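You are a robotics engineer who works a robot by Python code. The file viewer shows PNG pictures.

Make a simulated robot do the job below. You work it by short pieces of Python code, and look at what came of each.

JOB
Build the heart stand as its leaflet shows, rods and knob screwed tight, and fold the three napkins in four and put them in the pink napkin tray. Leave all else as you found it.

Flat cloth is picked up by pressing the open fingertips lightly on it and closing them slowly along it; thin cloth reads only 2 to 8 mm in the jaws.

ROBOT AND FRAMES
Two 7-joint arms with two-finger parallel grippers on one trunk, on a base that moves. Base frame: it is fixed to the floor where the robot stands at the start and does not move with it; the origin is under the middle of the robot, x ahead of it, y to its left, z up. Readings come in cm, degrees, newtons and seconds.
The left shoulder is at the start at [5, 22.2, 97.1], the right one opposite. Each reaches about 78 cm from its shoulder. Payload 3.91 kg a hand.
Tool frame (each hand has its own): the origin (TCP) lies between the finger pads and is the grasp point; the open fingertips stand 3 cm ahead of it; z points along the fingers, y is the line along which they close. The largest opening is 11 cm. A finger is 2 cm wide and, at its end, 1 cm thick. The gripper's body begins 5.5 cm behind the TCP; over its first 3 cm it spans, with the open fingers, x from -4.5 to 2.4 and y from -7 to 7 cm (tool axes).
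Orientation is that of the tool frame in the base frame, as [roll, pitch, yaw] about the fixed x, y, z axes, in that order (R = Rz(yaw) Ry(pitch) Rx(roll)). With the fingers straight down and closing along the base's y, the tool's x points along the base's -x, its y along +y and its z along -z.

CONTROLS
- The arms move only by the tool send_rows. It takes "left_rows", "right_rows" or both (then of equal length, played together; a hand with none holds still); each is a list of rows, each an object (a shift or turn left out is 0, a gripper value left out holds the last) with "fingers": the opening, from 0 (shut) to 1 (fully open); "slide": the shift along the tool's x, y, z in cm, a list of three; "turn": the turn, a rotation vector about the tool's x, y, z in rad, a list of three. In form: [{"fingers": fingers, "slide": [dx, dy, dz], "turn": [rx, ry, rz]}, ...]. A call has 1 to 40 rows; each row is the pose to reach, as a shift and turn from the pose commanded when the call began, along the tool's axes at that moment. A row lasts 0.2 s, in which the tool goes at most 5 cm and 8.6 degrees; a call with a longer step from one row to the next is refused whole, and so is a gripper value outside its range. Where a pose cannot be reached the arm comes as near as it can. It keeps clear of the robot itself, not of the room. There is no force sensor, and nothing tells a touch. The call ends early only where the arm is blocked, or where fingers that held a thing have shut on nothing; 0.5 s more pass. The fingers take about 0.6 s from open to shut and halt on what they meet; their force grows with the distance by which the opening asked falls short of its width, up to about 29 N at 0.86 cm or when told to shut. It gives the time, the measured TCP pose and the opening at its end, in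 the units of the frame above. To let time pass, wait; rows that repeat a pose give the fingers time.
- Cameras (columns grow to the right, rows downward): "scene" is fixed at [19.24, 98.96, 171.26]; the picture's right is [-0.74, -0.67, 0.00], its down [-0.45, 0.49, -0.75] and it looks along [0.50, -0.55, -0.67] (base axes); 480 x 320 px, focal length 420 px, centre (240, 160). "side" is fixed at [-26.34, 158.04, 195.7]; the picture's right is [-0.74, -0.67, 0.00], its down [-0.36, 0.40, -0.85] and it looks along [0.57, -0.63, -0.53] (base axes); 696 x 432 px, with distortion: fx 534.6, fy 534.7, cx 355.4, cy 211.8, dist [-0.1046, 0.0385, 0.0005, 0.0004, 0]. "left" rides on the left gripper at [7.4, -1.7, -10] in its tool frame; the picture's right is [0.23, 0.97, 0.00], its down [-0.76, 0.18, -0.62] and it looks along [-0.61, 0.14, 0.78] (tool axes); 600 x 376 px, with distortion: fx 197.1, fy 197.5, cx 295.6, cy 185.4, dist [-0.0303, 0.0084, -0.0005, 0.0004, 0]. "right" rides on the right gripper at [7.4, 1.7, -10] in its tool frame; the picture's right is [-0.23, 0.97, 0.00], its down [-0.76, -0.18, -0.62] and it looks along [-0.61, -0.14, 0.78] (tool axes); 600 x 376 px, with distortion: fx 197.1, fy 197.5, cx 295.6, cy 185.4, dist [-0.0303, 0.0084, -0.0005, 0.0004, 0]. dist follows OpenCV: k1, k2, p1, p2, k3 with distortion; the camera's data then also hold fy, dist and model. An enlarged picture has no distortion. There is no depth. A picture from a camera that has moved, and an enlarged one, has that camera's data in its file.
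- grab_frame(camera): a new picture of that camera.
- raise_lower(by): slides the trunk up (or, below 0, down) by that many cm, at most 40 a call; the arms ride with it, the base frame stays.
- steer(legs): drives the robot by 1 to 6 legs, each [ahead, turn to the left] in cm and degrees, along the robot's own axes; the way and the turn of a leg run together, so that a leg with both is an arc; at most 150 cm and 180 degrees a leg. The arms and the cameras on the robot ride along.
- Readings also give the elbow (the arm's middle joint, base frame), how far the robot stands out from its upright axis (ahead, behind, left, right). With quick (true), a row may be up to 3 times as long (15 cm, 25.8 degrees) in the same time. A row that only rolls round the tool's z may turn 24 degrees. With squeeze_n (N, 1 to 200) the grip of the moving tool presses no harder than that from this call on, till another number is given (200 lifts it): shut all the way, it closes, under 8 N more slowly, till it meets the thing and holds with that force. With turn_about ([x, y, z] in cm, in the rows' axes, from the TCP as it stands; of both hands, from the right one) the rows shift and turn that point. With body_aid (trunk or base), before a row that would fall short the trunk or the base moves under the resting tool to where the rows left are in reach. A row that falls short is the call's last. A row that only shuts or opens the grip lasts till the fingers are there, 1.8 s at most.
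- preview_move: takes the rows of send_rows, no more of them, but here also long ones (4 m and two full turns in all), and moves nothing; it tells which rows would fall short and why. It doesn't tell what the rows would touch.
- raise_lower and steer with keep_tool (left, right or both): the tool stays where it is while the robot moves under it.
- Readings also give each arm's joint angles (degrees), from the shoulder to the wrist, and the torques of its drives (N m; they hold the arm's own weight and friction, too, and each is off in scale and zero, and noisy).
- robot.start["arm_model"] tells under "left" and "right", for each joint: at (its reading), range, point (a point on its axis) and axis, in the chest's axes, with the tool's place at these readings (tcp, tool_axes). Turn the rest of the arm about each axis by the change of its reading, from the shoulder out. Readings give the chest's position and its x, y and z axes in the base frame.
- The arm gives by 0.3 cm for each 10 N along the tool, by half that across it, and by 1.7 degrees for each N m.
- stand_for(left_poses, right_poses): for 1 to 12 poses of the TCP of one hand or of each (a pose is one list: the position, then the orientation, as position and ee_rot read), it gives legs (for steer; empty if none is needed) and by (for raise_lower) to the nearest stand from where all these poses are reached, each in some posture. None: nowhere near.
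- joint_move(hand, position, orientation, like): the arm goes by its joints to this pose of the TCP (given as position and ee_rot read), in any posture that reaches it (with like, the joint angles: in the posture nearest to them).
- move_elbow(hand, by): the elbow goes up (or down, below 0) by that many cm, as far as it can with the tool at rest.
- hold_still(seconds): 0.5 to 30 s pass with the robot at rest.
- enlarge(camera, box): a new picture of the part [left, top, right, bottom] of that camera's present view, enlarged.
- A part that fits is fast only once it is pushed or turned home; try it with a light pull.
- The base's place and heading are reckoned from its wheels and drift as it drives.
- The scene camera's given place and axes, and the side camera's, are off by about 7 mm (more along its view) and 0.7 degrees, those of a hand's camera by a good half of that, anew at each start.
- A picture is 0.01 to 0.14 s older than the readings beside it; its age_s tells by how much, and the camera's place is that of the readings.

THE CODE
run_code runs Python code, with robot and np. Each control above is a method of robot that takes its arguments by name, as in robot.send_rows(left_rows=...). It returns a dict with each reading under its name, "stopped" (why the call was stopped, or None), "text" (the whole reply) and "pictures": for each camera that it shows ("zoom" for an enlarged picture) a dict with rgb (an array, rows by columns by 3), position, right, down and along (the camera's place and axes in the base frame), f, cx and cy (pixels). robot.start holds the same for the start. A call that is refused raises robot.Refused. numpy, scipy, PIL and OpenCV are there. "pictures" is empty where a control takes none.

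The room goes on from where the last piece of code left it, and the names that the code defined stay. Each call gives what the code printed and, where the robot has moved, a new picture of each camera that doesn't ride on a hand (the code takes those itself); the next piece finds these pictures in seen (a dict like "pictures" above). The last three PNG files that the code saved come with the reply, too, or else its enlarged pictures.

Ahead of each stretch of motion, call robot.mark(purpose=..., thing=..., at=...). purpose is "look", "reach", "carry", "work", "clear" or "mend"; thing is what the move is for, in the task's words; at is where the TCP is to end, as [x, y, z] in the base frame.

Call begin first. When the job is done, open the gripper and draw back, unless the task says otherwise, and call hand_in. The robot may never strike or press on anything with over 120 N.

Request:
begin()

```text
The code runs in /workdir/runs/start0.
time_s: 0.0
left_position: [44.91, 19.09, 101.56]
left_ee_rot: [-179.7, 0.0, 179.8]
left_grip_width: 11.01
left_joint angles: [137.7, 33.8, -116.8, 83.4, -52.3, 97.4, -137.4]
left_joint torques: [11.62, -1.4, 3.85, -4.49, 0.01, 0.04, -0.08]
left_elbow: [23.0, 37.3, 115.5]
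right_position: [51.55, -21.55, 107.33]
right_ee_rot: [180.0, 0.0, -180.0]
right_grip_width: 11.01
right_joint angles: [135.8, 19.3, -125.5, 49.0, -47.3, 106.5, -157.7]
right_joint torques: [11.93, -1.98, 3.29, -3.01, 0.07, -0.05, -0.05]
right_elbow: [25.8, -30.5, 116.8]
trunk travel left (down, up): [-21.3, 26.9]
robot x, y, heading: [-0.0, 0.13, -0.0]
stands out: [56.0, 29.0, 45.0, 38.0]
chest position: [0.0, 0.0, 97.13]
chest axes: [[1.0, 0.0, 0.0], [0.0, 1.0, 0.0], [0.0, 0.0, 1.0]]
at 0 s; pictures: scene, side
```

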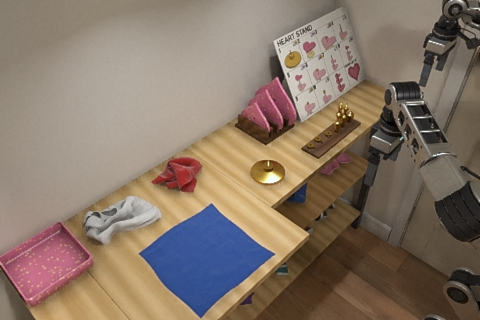

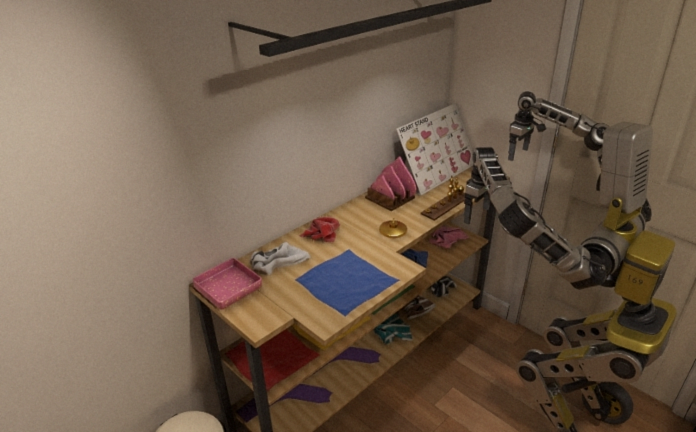

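```python
from PIL import Image
import cv2, os
print(robot.start.keys())
print(robot.start['text'])
def save(p,name):
    Image.fromarray(p['rgb'] if isinstance(p,dict) else p).save(name)
r=robot.enlarge(camera='scene',box=[265,0,375,125]); z=r['pictures']['zoom']; print({k:(v if k!='rgb' else v.shape) for k,v in z.items()}); save(z,'a.png')
r=robot.enlarge(camera='scene',box=[225,65,375,195]); z=r['pictures']['zoom']; save(z,'b.png')
r=robot.enlarge(camera='scene',box=[0,140,280,320]); z=r['pictures']['zoom']; save(z,'c.png')
```

```text
dict_keys(['stopped', 'text', 'time_s', 'left_position', 'left_ee_rot', 'left_grip_width', 'left_joint angles', 'left_joint torques', 'left_elbow', 'right_position', 'right_ee_rot', 'right_grip_width', 'right_joint angles', 'right_joint torques', 'right_elbow', 'trunk travel left (down, up)', 'robot x, y, heading', 'stands out', 'chest position', 'chest axes', 'pictures', 'arm_model'])
time_s: 0.0
left_position: [44.91, 19.09, 101.56]
left_ee_rot: [-179.7, 0.0, 179.8]
left_grip_width: 11.01
left_joint angles: [137.7, 33.8, -116.8, 83.4, -52.3, 97.4, -137.4]
left_joint torques: [11.62, -1.4, 3.85, -4.49, 0.01, 0.04, -0.08]
left_elbow: [23.0, 37.3, 115.5]
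right_position: [51.55, -21.55, 107.33]
right_ee_rot: [180.0, 0.0, -180.0]
right_grip_width: 11.01
right_joint angles: [135.8, 19.3, -125.5, 49.0, -47.3, 106.5, -157.7]
right_joint torques: [11.93, -1.98, 3.29, -3.01, 0.07, -0.05, -0.05]
right_elbow: [25.8, -30.5, 116.8]
trunk travel left (down, up): [-21.3, 26.9]
robot x, y, heading: [-0.0, 0.13, -0.0]
stands out: [56.0, 29.0, 45.0, 38.0]
chest position: [0.0, 0.0, 97.13]
chest axes: [[1.0, 0.0, 0.0], [0.0, 1.0, 0.0], [0.0, 0.0, 1.0]]
{'position': array([ 19.24,  98.96, 171.26]), 'right': array([-0.7398, -0.6728,  0.    ]), 'down': array([-0.448 ,  0.4927, -0.746 ]), 'along': array([ 0.5019, -0.5519, -0.6659]), 'f': 1075.7, 'cx': 35.2, 'cy': 409.6, 'age_s': 0.116, 'rgb': (320, 480, 3)}
at 0 s; pictures: a.png, b.png, c.png
```

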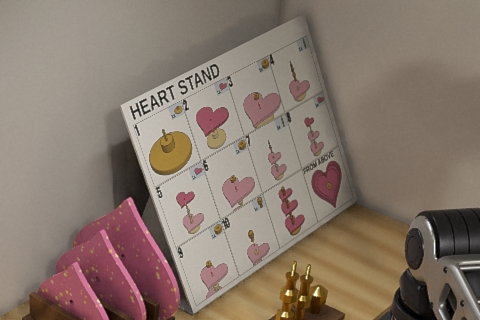

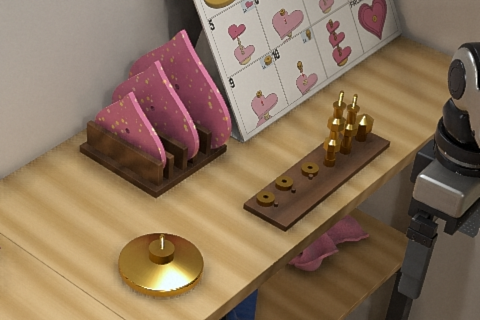

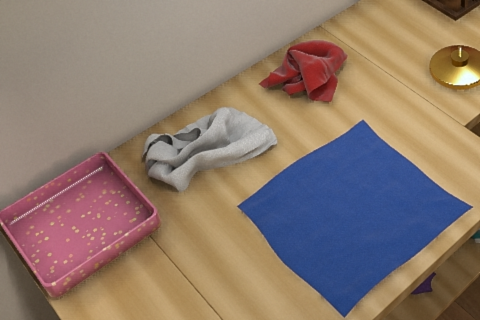

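```python
def zoom(cam,box,name=None):
    z=robot.enlarge(camera=cam,box=box)['pictures']['zoom']
    if name: save(z,name)
    return z
def big(z,name,s=2):
    a=z['rgb'] if isinstance(z,dict) else z
    Image.fromarray(cv2.resize(a,None,fx=s,fy=s,interpolation=cv2.INTER_CUBIC)).save(name)
big(zoom('scene',[270,25,342,73]),'a.png')
big(zoom('scene',[300,5,372,53]),'b.png')
big(zoom('scene',[285,60,372,122]),'c.png')
```

```text
at 0 s; pictures: a.png, b.png, c.png
```

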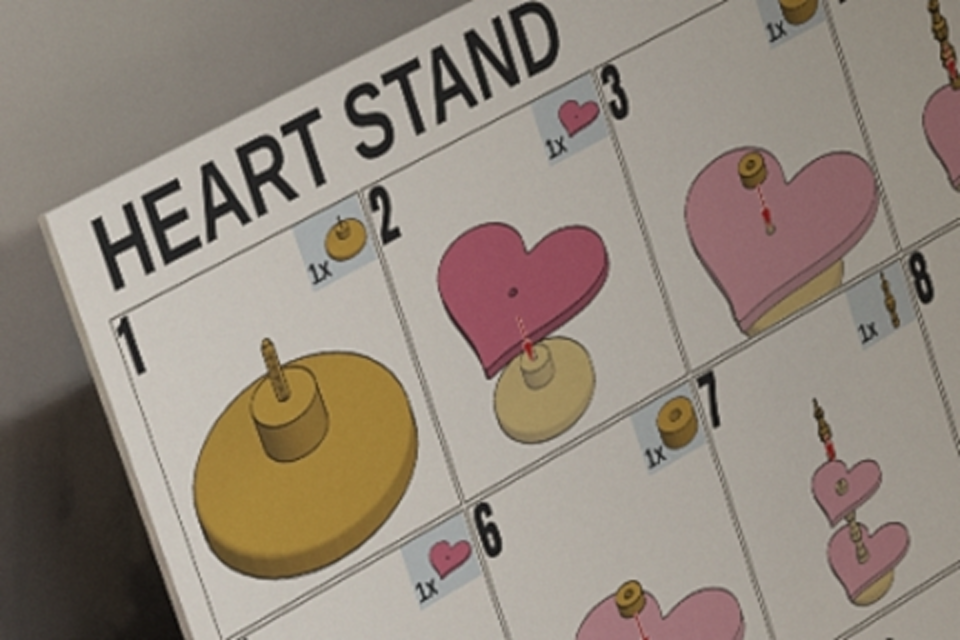

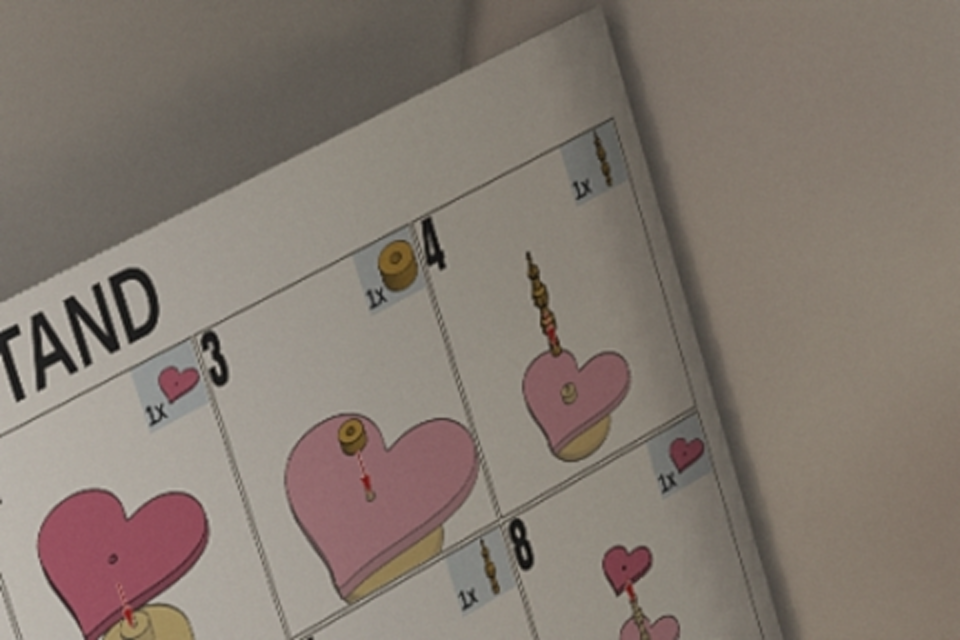

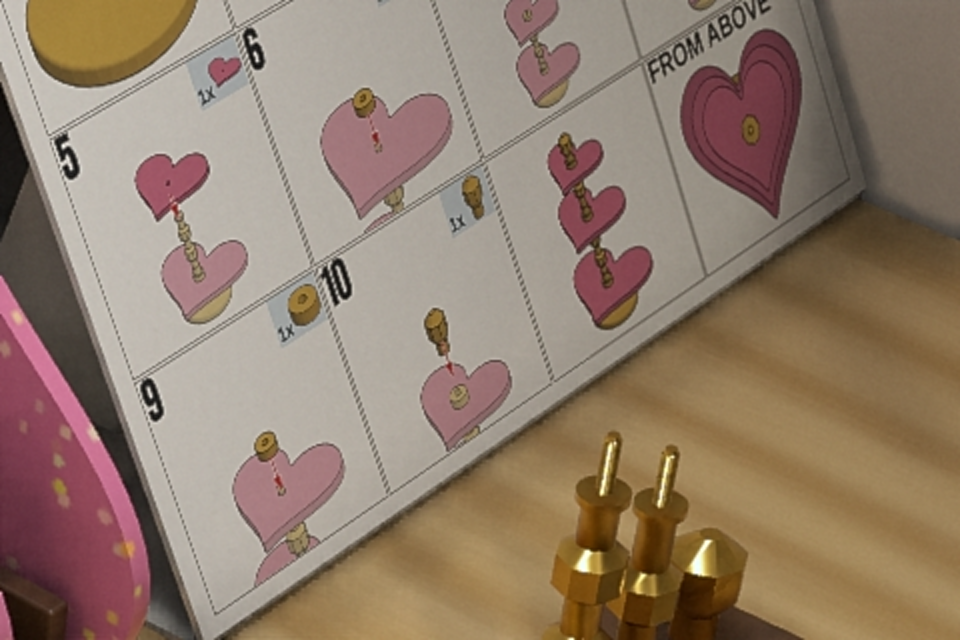

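```python
L=robot.grab_frame(camera='left')['pictures']['left']; R=robot.grab_frame(camera='right')['pictures']['right']
big(L,'a.png'); big(R,'b.png')
for p in (L,R): print({k:(v if k!='rgb' else v.shape) for k,v in p.items()})
print(robot.start['arm_model'])
print({k:{a:b for a,b in v.items() if a!='rgb'} for k,v in robot.start['pictures'].items()})
```

```text
{'position': array([ 37.6 ,  17.35, 111.58]), 'right': array([-0.2254,  0.9742, -0.004 ]), 'down': array([0.7613, 0.1787, 0.6232]), 'along': array([ 0.6079,  0.1374, -0.782 ]), 'f': 197.1, 'cx': 295.6, 'cy': 185.4, 'fy': 197.5, 'dist': array([-0.0303,  0.0084, -0.0005,  0.0004,  0.    ]), 'model': 'radial', 'age_s': 0.127, 'rgb': (376, 600, 3)}
{'position': array([ 44.19, -19.88, 117.46]), 'right': array([0.2268, 0.974 , 0.0011]), 'down': array([ 0.7608, -0.1779,  0.6241]), 'along': array([ 0.608 , -0.1407, -0.7813]), 'f': 197.1, 'cx': 295.6, 'cy': 185.4, 'fy': 197.5, 'dist': array([-0.0303,  0.0084, -0.0005,  0.0004,  0.    ]), 'model': 'radial', 'age_s': 0.105, 'rgb': (376, 600, 3)}
{'left': {'at': [137.67, 33.79, -116.85, 83.42, -52.3, 97.43, -137.39], 'range': [[-66.0, 170.0], [-23.0, 147.0], [-147.0, 147.0], [2.0, 144.0], [-164.0, 164.0], [-115.0, 115.0], [-172.0, 172.0]], 'point': [[5.0, 15.78, 0.0], [5.0, 22.22, 0.0], [10.0, 27.19, 5.49], [22.99, 37.29, 18.41], [30.66, 32.36, 20.84], [44.91, 19.19, 23.44], [44.91, 19.16, 17.94]], 'axis': [[0.0, -1.0, 0.0], [-0.7393, 0.0, 0.6734], [-0.5597, -0.5561, -0.6144], [0.4904, 0.3754, -0.7865], [-0.7277, 0.6729, -0.1327], [0.6793, 0.7339, -0.0037], [0.0, 0.005, 1.0]], 'slides': [False, False, False, False, False, False, False], 'tcp': [44.91, 19.09, 4.44], 'tool_axes': [[-1.0, 0.0031, 0.0], [0.0031, 1.0, -0.005], [0.0, -0.005, -1.0]]}, 'right': {'at': [135.79, 19.25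, -125.48, 48.96, -47.35, 106.51, -157.69], 'range': [[-66.0, 170.0], [-23.0, 147.0], [-147.0, 147.0], [2.0, 144.0], [-164.0, 164.0], [-115.0, 115.0], [-172.0, 172.0]], 'point': [[5.0, -15.78, 0.0], [5.0, -22.22, 0.0], [10.88, -25.17, 6.04], [25.8, -30.5, 19.72], [34.17, -28.66, 23.64], [51.55, -21.54, 29.2], [51.55, -21.55, 23.7]], 'axis': [[0.0, -1.0, 0.0], [0.7168, 0.0, -0.6972], [0.6582, -0.3297, 0.6768], [-0.4503, 0.548, 0.7049], [0.8873, 0.3633, 0.2843], [-0.3788, 0.9255, -0.0002], [0.0002, -0.0002, -1.0]], 'slides': [False, False, False, False, False, False, False], 'tcp': [51.55, -21.55, 10.2], 'tool_axes': [[-1.0, 0.0008, -0.0002], [0.0008, 1.0, -0.0002], [0.0002, -0.0002, -1.0]]}}
{'scene': {'position': array([ 19.24,  98.96, 171.26]), 'right': array([-0.7398, -0.6728,  0.    ]), 'down': array([-0.448 ,  0.4927, -0.746 ]), 'along': array([ 0.5019, -0.5519, -0.6659]), 'f': 420.2, 'cx': 240.0, 'cy': 160.0, 'age_s': 0.116}, 'right': {'position': array([ 44.19, -19.88, 117.46]), 'right': array([0.2268, 0.974 , 0.0011]), 'down': array([ 0.7608, -0.1779,  0.6241]), 'along': array([ 0.608 , -0.1407, -0.7813]), 'f': 197.1, 'cx': 295.6, 'cy': 185.4, 'fy': 197.5, 'dist': array([-0.0303,  0.0084, -0.0005,  0.0004,  0.    ]), 'model': 'radial', 'age_s': 0.105}, 'left': {'position': array([ 37.6 ,  17.35, 111.58]), 'right': array([-0.2254,  0.9742, -0.004 ]), 'down': array([0.7613, 0.1787, 0.6232]), 'along': array([ 0.6079,  0.1374, -0.782 ]), 'f': 197.1, 'cx': 295.6, 'cy': 185.4, 'fy': 197.5, 'dist': array([-0.0303,  0.0084, -0.0005,  0.0004,  0.    ]), 'model': 'radial', 'age_s': 0.127}, 'side': {'position': array([-26.34, 158.04, 195.7 ]), 'right': array([-0.7418, -0.6706,  0.    ]), 'down': array([-0.3571,  0.395 , -0.8465]), 'along': array([ 0.5677, -0.6279, -0.5324]),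 'f': 534.6, 'cx': 355.4, 'cy': 211.8, 'fy': 534.7, 'dist': array([-0.1046,  0.0385,  0.0005,  0.0004,  0.    ]), 'model': 'radial', 'age_s': 0.106}}
at 0 s; pictures: a.png, b.png
```

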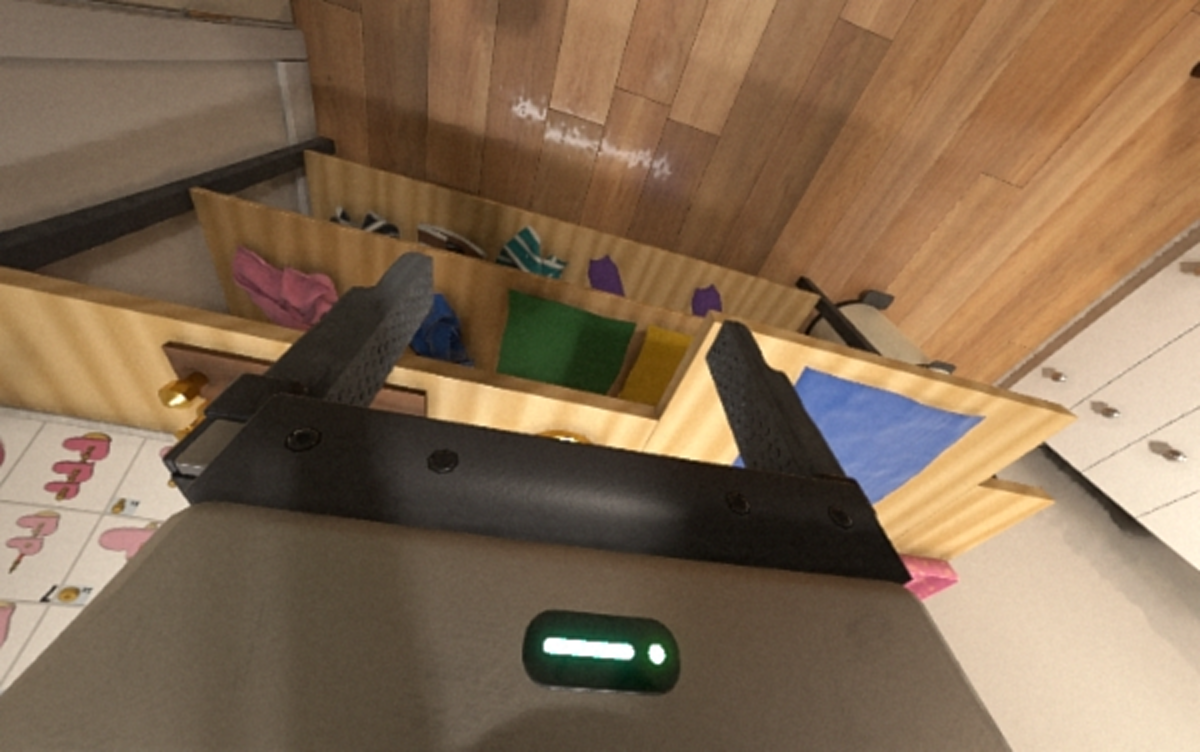

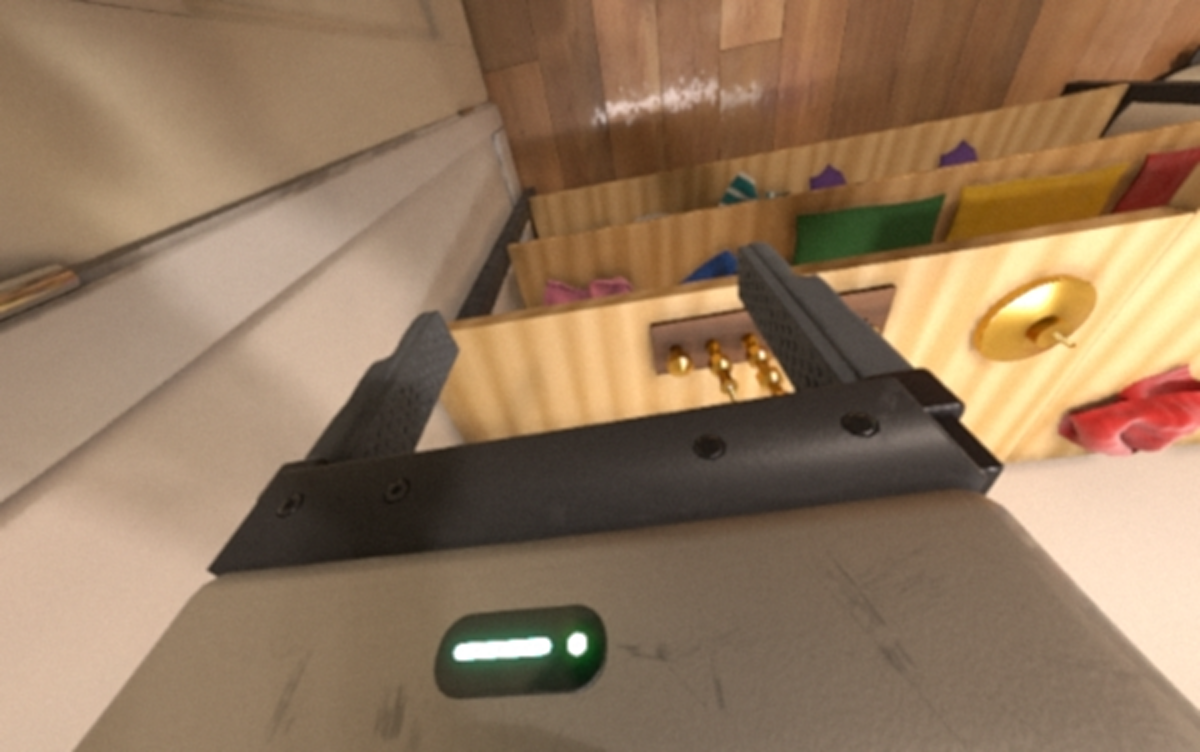

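```python
from scipy.spatial.transform import Rotation as Rot
from scipy.optimize import least_squares
np.set_printoptions(precision=2,suppress=True,linewidth=150)
def ray(p,u,v):
    fx=p['f']; fy=p.get('fy',fx)
    if 'dist' in p:
        K=np.array([[fx,0,p['cx']],[0,fy,p['cy']],[0,0,1.]])
        x,y=cv2.undistortPointsIter(np.array([[[u,v]]],float),K,np.array(p['dist'],float),None,None,(3,50,1e-9))[0,0]
    else: x=(u-p['cx'])/fx; y=(v-p['cy'])/fy
    d=x*np.array(p['right'])+y*np.array(p['down'])+np.array(p['along'])
    return np.array(p['position'],float),d/np.linalg.norm(d)
def proj(p,X):
    X=np.atleast_2d(np.array(X,float))-p['position']
    x=X@p['right']/(X@p['along']); y=X@p['down']/(X@p['along'])
    if 'dist' in p:
        k1,k2,p1,p2,k3=p['dist']; r2=x*x+y*y; g=1+k1*r2+k2*r2**2+k3*r2**3
        x,y=x*g+2*p1*x*y+p2*(r2+2*x*x), y*g+p1*(r2+2*y*y)+2*p2*x*y
    o=np.c_[p['f']*x+p['cx'],p.get('fy',p['f'])*y+p['cy']]
    return o[0] if len(o)==1 else o
def onz(p,u,v,z):
    o,d=ray(p,u,v); return o+d*(z-o[2])/d[2]
def onplane(p,u,v,P,n):
    o,d=ray(p,u,v); n=np.array(n,float); return o+d*((np.array(P)-o)@n)/(d@n)
def tri(*obs):
    A=np.zeros((3,3));b=np.zeros(3);rs=[]
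    for p,u,v in obs:
        o,d=ray(p,u,v); M=np.eye(3)-np.outer(d,d); A+=M;b+=M@o;rs.append((o,M))
    X=np.linalg.solve(A,b); return X,np.array([np.linalg.norm(M@(X-o)) for o,M in rs])
def scaled(z,s=2):
    q=dict(z); q['rgb']=cv2.resize(z['rgb'],None,fx=s,fy=s,interpolation=cv2.INTER_CUBIC)
    q['f']=z['f']*s; q['cx']=z['cx']*s; q['cy']=z['cy']*s
    if 'fy' in z: q['fy']=z['fy']*s
    return q
def Z(cam,box,name=None,s=2):
    q=scaled(zoom(cam,box),s)
    if name: save(q,name)
    return q
L0=scaled(L);R0=scaled(R)
S0=robot.start['pictures']['scene']; D0=robot.start['pictures']['side']
s_rod=Z('scene',[292,98,382,160],'a.png')
s_pl=Z('scene',[216,72,324,146],'b.png')
r_rod=Z('right',[310,130,460,230],'c.png')
```

```text
at 0 s; pictures: a.png, b.png, c.png
```

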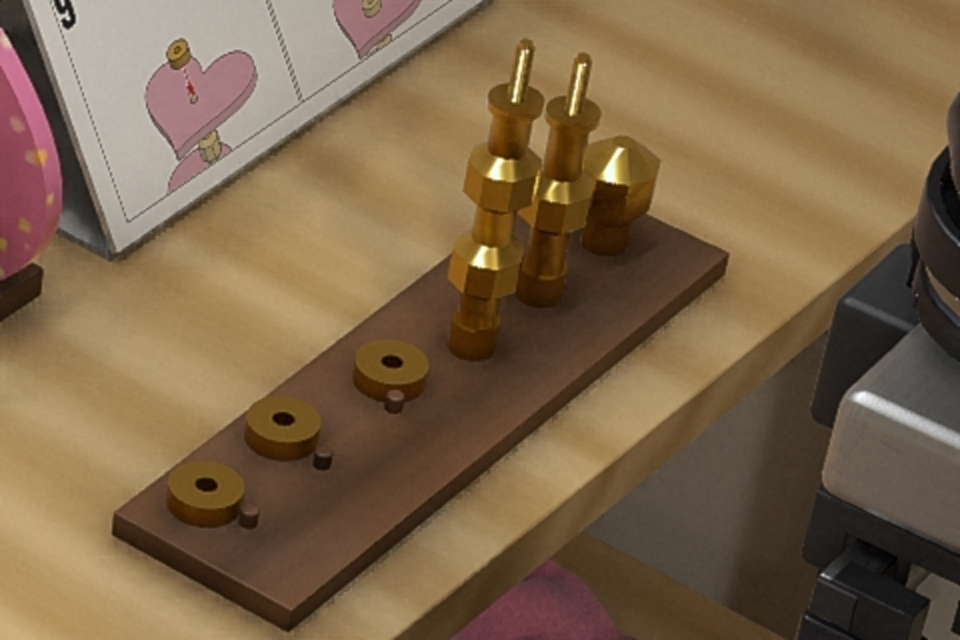

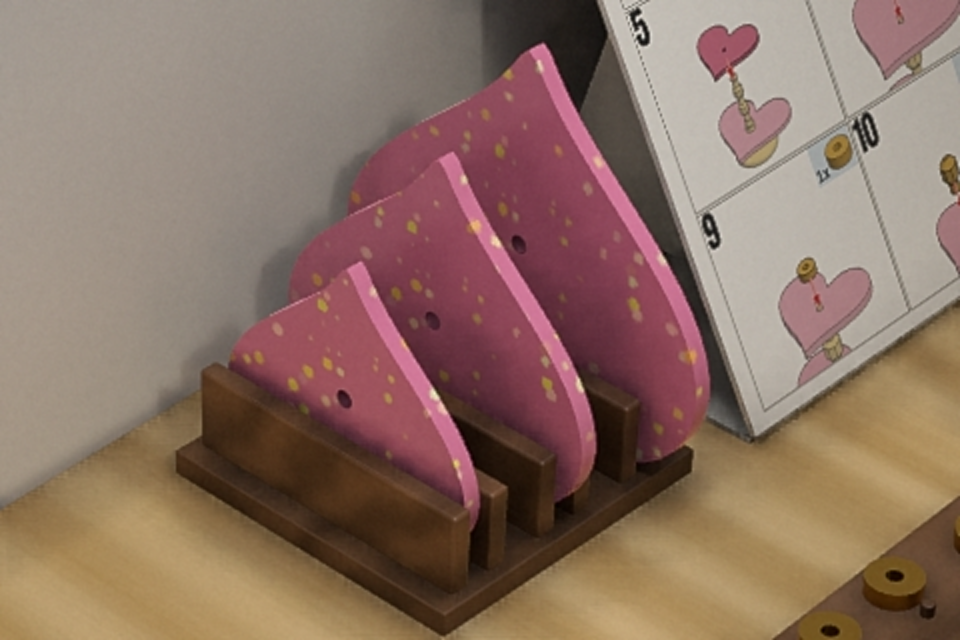

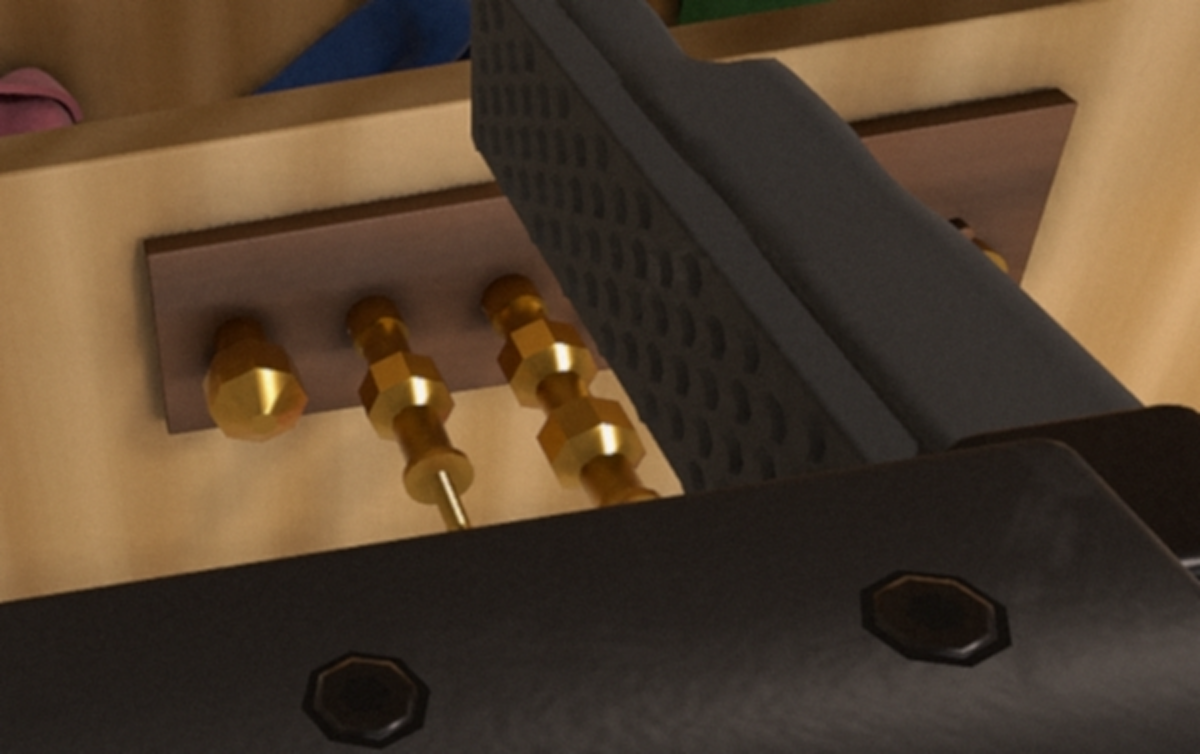

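```python
d_rod=Z('side',[408,168,488,224],'a.png')
d_pl=Z('side',[356,148,436,214],'b.png')
r_base=Z('right',[470,120,600,230],'c.png')
```

```text
at 0 s; pictures: a.png, b.png, c.png
```

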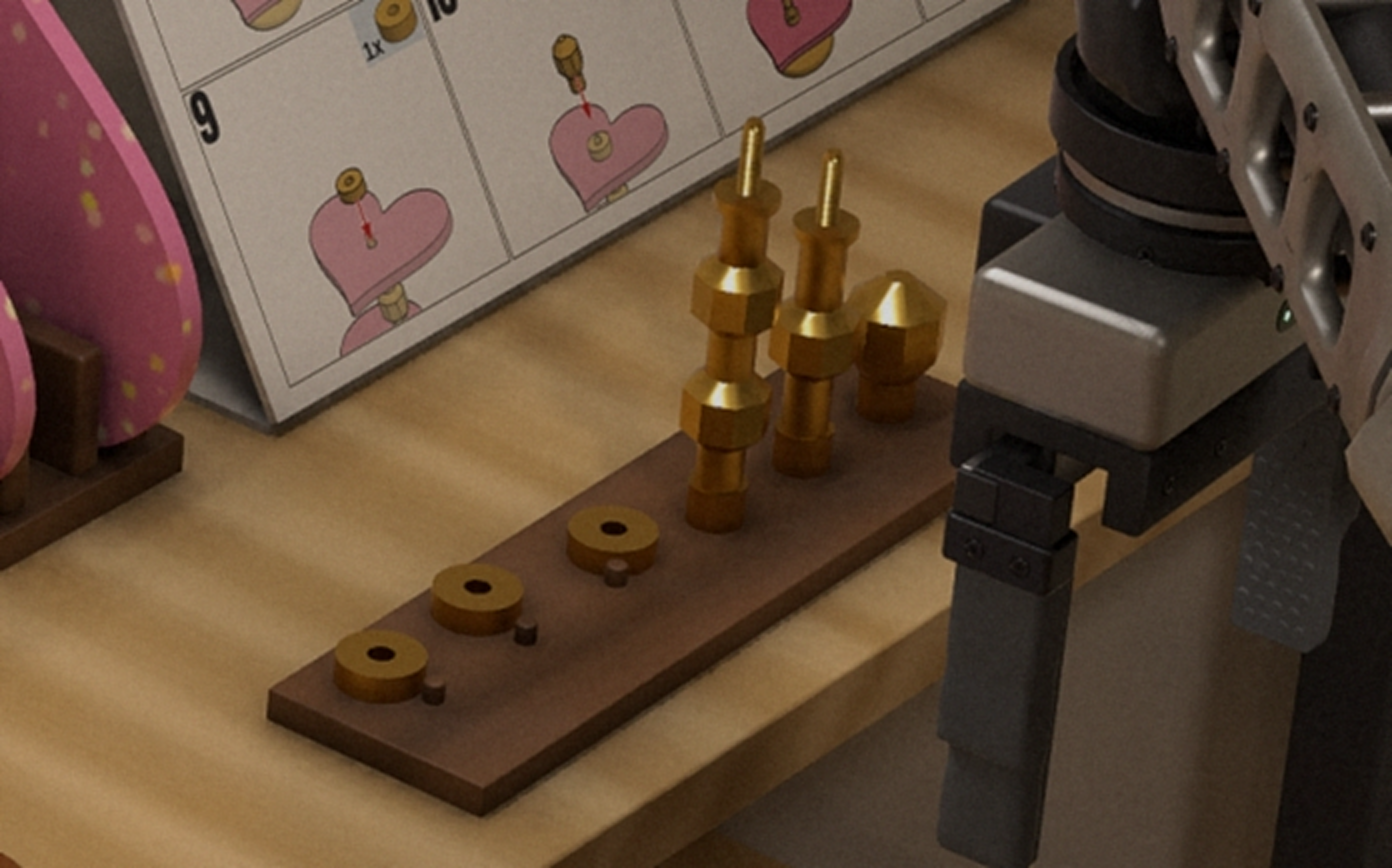

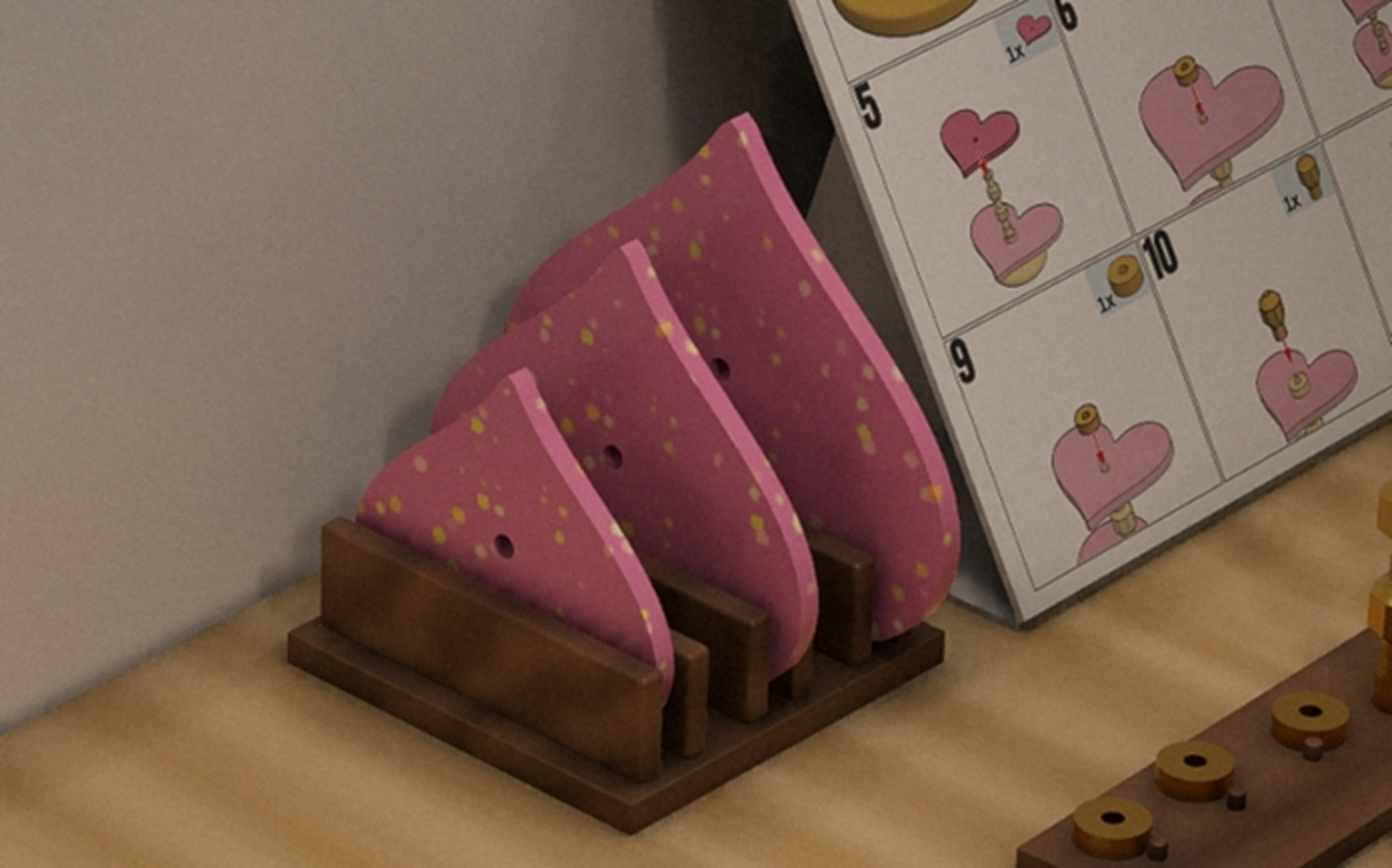

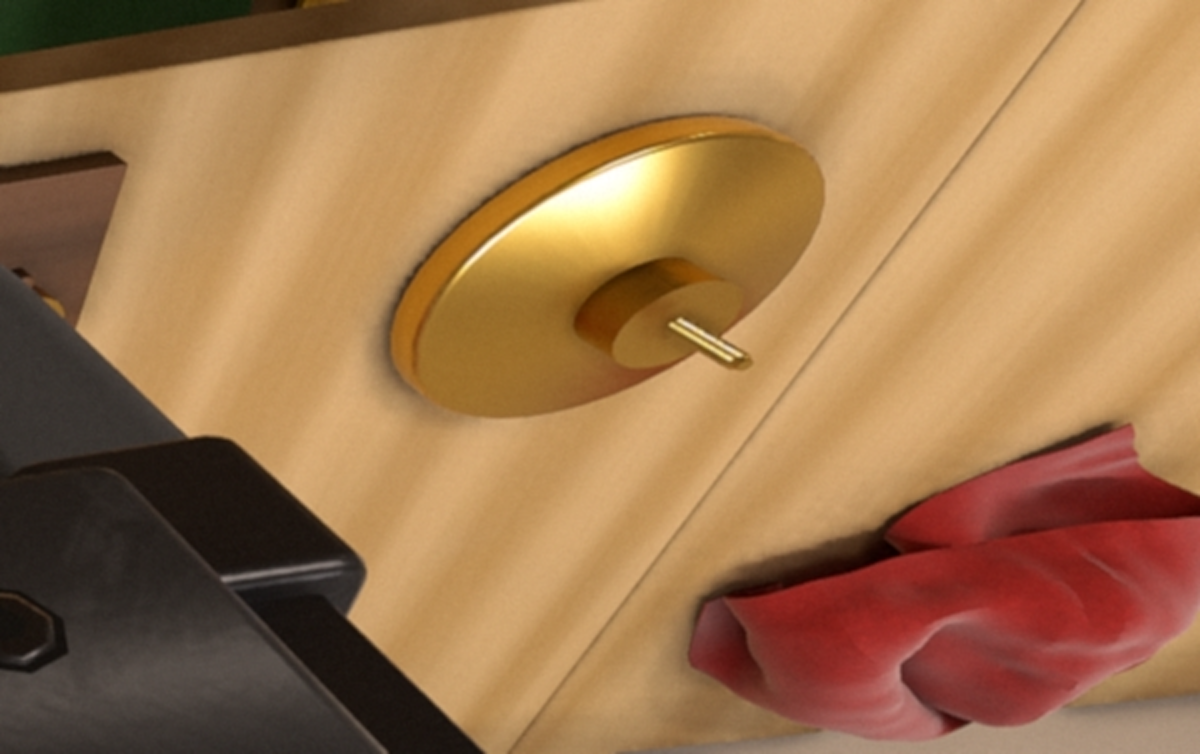

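```python
s_base=Z('scene',[230,146,310,199],'a.png')
d_base=Z('side',[355,200,435,250],'b.png')
Z('scene',[310,20,370,90],'c.png');
```

```text
at 0 s; pictures: a.png, b.png, c.png
```

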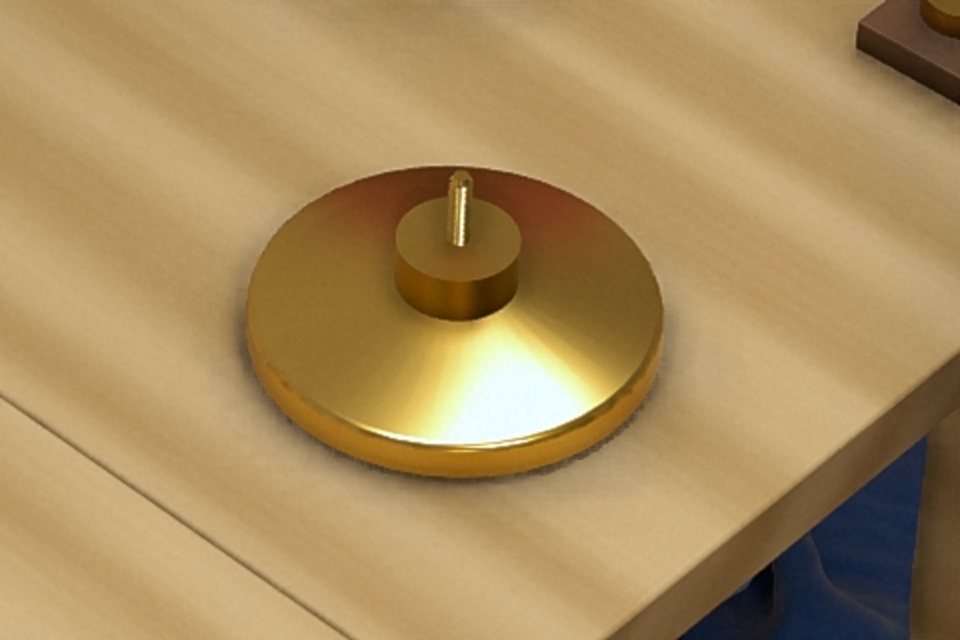

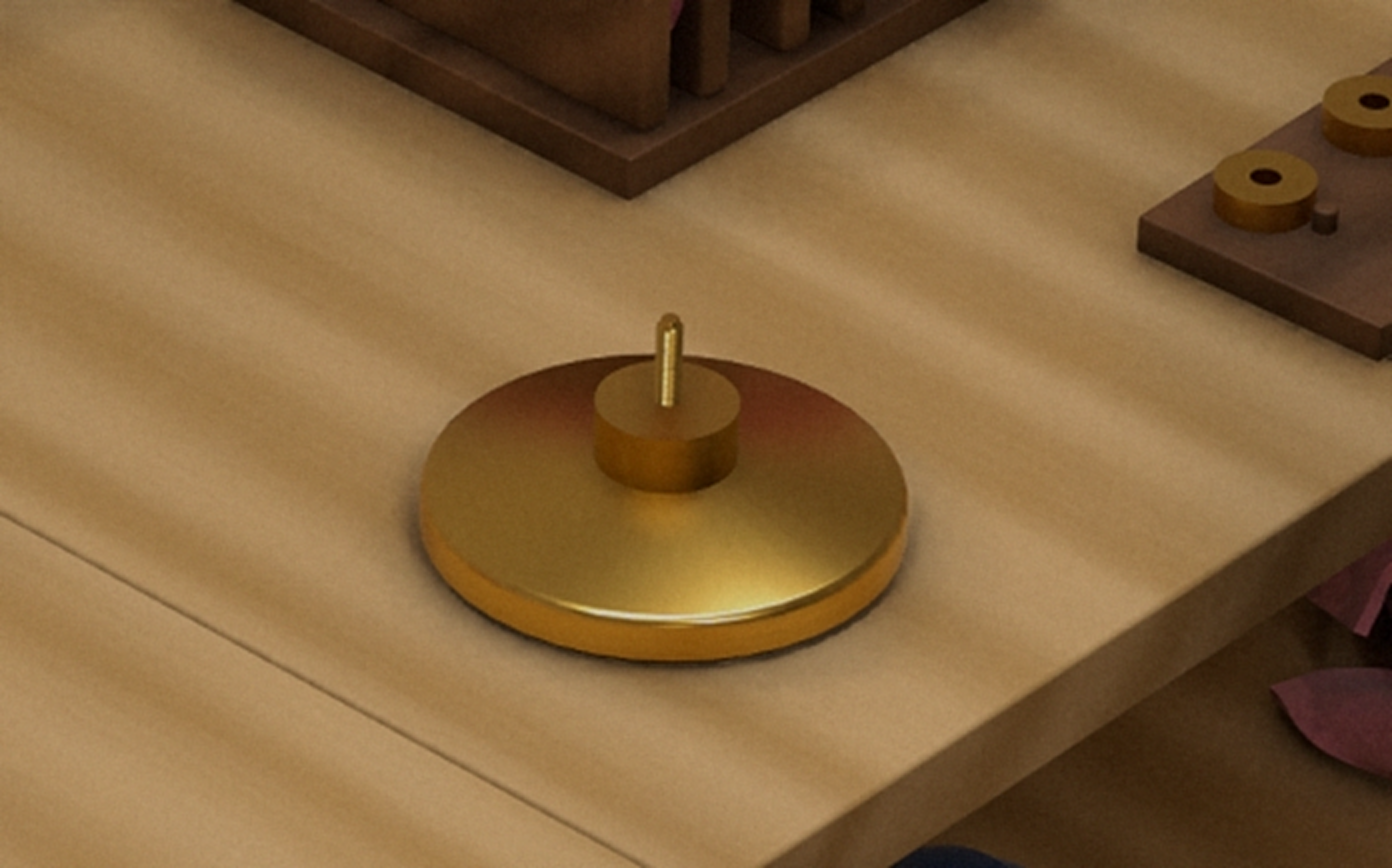

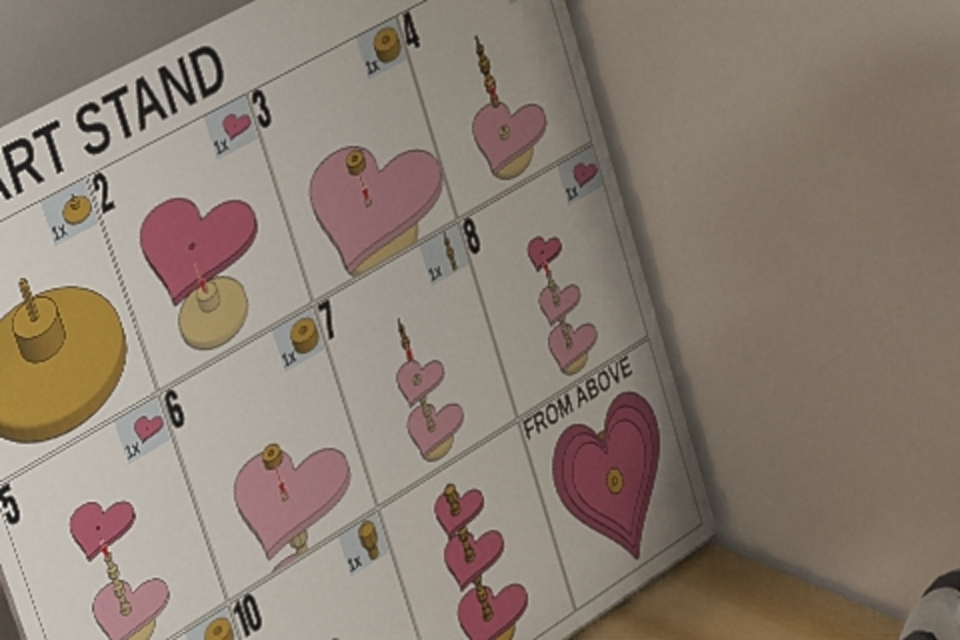

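```python
pts={
'pin_tip':[(s_base,461,175),(d_base,670,318),(r_base,745,362)],
'pin_foot':[(s_base,458,242),(d_base,667,402),(r_base,677,323)],
'board_nl_top':[(s_rod,291,610),(d_rod,483,790),(r_rod,1076,102)],
'board_nl_bot':[(s_rod,289,630),(d_rod,482,815),(r_rod,1058,89)],
'board_fl_top':[(s_rod,114,514),(d_rod,270,692)],
'board_nr_top':[(s_rod,728,255),(r_rod,147,255)],
'shortrod_tip':[(s_rod,583,57),(d_rod,834,154),(r_rod,460,527)],
'shortrod_collar':[(s_rod,574,111),(d_rod,826,223),(r_rod,443,474)],
'longrod_tip':[(s_rod,526,43),(d_rod,754,121)],
'longrod_collar':[(s_rod,516,99),(d_rod,748,194)],
'knob_top':[(s_rod,622,141),(d_rod,898,276),(r_rod,264,413)],
'w1':[(s_rod,206,484),(d_rod,381,653)],
'w2':[(s_rod,283,418),(d_rod,477,586)],
'w3':[(s_rod,392,361),(d_rod,614,528)],
'hS':[(s_pl,344,399),(d_pl,504,546)],
'hM':[(s_pl,432,321),(d_pl,613,457)],
'hL':[(s_pl,518,244),(d_pl,720,368)],
'tS':[(s_pl,348,267),(d_pl,511,374)],
'tM':[(s_pl,440,158),(d_pl,622,246)],
'tL':[(s_pl,531,48),(d_pl,732,118)],
'rack_nl_bot':[(s_pl,444,634),(d_pl,632,833)],
'rack_fl_bot':[(s_pl,177,470),(d_pl,289,660)],
'rack_nr_bot':[(s_pl,692,471),(d_pl,943,659)],
'leaf_l':[(s_pl,752,438),(d_pl,1021,628)],
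}
for k,o in pts.items():
    X,e=tri(*o); print(k,X,e)
```

```text
pin_tip [76.92 22.42 85.86] [0.17 0.13 0.14]
pin_foot [76.89 22.45 83.69] [0.15 0.14 0.06]
board_nl_top [68.9   6.34 81.4 ] [0.16 0.05 0.13]
board_nl_bot [68.87  6.33 80.62] [0.14 0.06 0.11]
board_fl_top [76.16  5.66 80.95] [0.13 0.13]
board_nr_top [ 68.04 -18.79  81.64] [0.27 0.27]
shortrod_tip [ 71.75 -12.6   91.08] [0.39 0.1  0.46]
shortrod_collar [ 71.67 -12.48  89.1 ] [0.35 0.07 0.39]
longrod_tip [ 73.01 -10.39  92.58] [0.06 0.06]
longrod_collar [ 73.06 -10.56  90.29] [0.07 0.07]
knob_top [ 71.53 -16.46  85.82] [0.44 0.11 0.53]
w1 [74.25  3.46 81.92] [0.11 0.11]
w2 [74.46 -1.21 81.76] [0.1 0.1]
w3 [73.65 -6.47 81.52] [0.09 0.09]
hS [93.21 10.17 87.14] [0.19 0.19]
hM [93.22  4.83 88.09] [0.2 0.2]
hL [93.18 -0.5  89.14] [0.2 0.2]
tS [93.53  9.72 92.93] [0.22 0.22]
tM [93.67  4.22 95.17] [0.2 0.2]
tL [94.18 -1.83 97.19] [0.19 0.19]
rack_nl_bot [85.97 12.39 80.64] [0.17 0.17]
rack_fl_bot [100.43  12.03  80.98] [0.22 0.22]
rack_nr_bot [85.34 -2.82 80.4 ] [0.14 0.14]
leaf_l [85.53 -7.42 79.47] [0.14 0.14]
at 0 s; pictures: none, as the robot has not moved
```

```python
s_nap=Z('scene',[60,140,330,320],'a.png',s=2.5)
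d_nap=Z('side',[180,200,440,362],'b.png')
d_rob=Z('side',[400,150,696,432],'c.png')
```

```text
at 0 s; pictures: a.png, b.png, c.png
```

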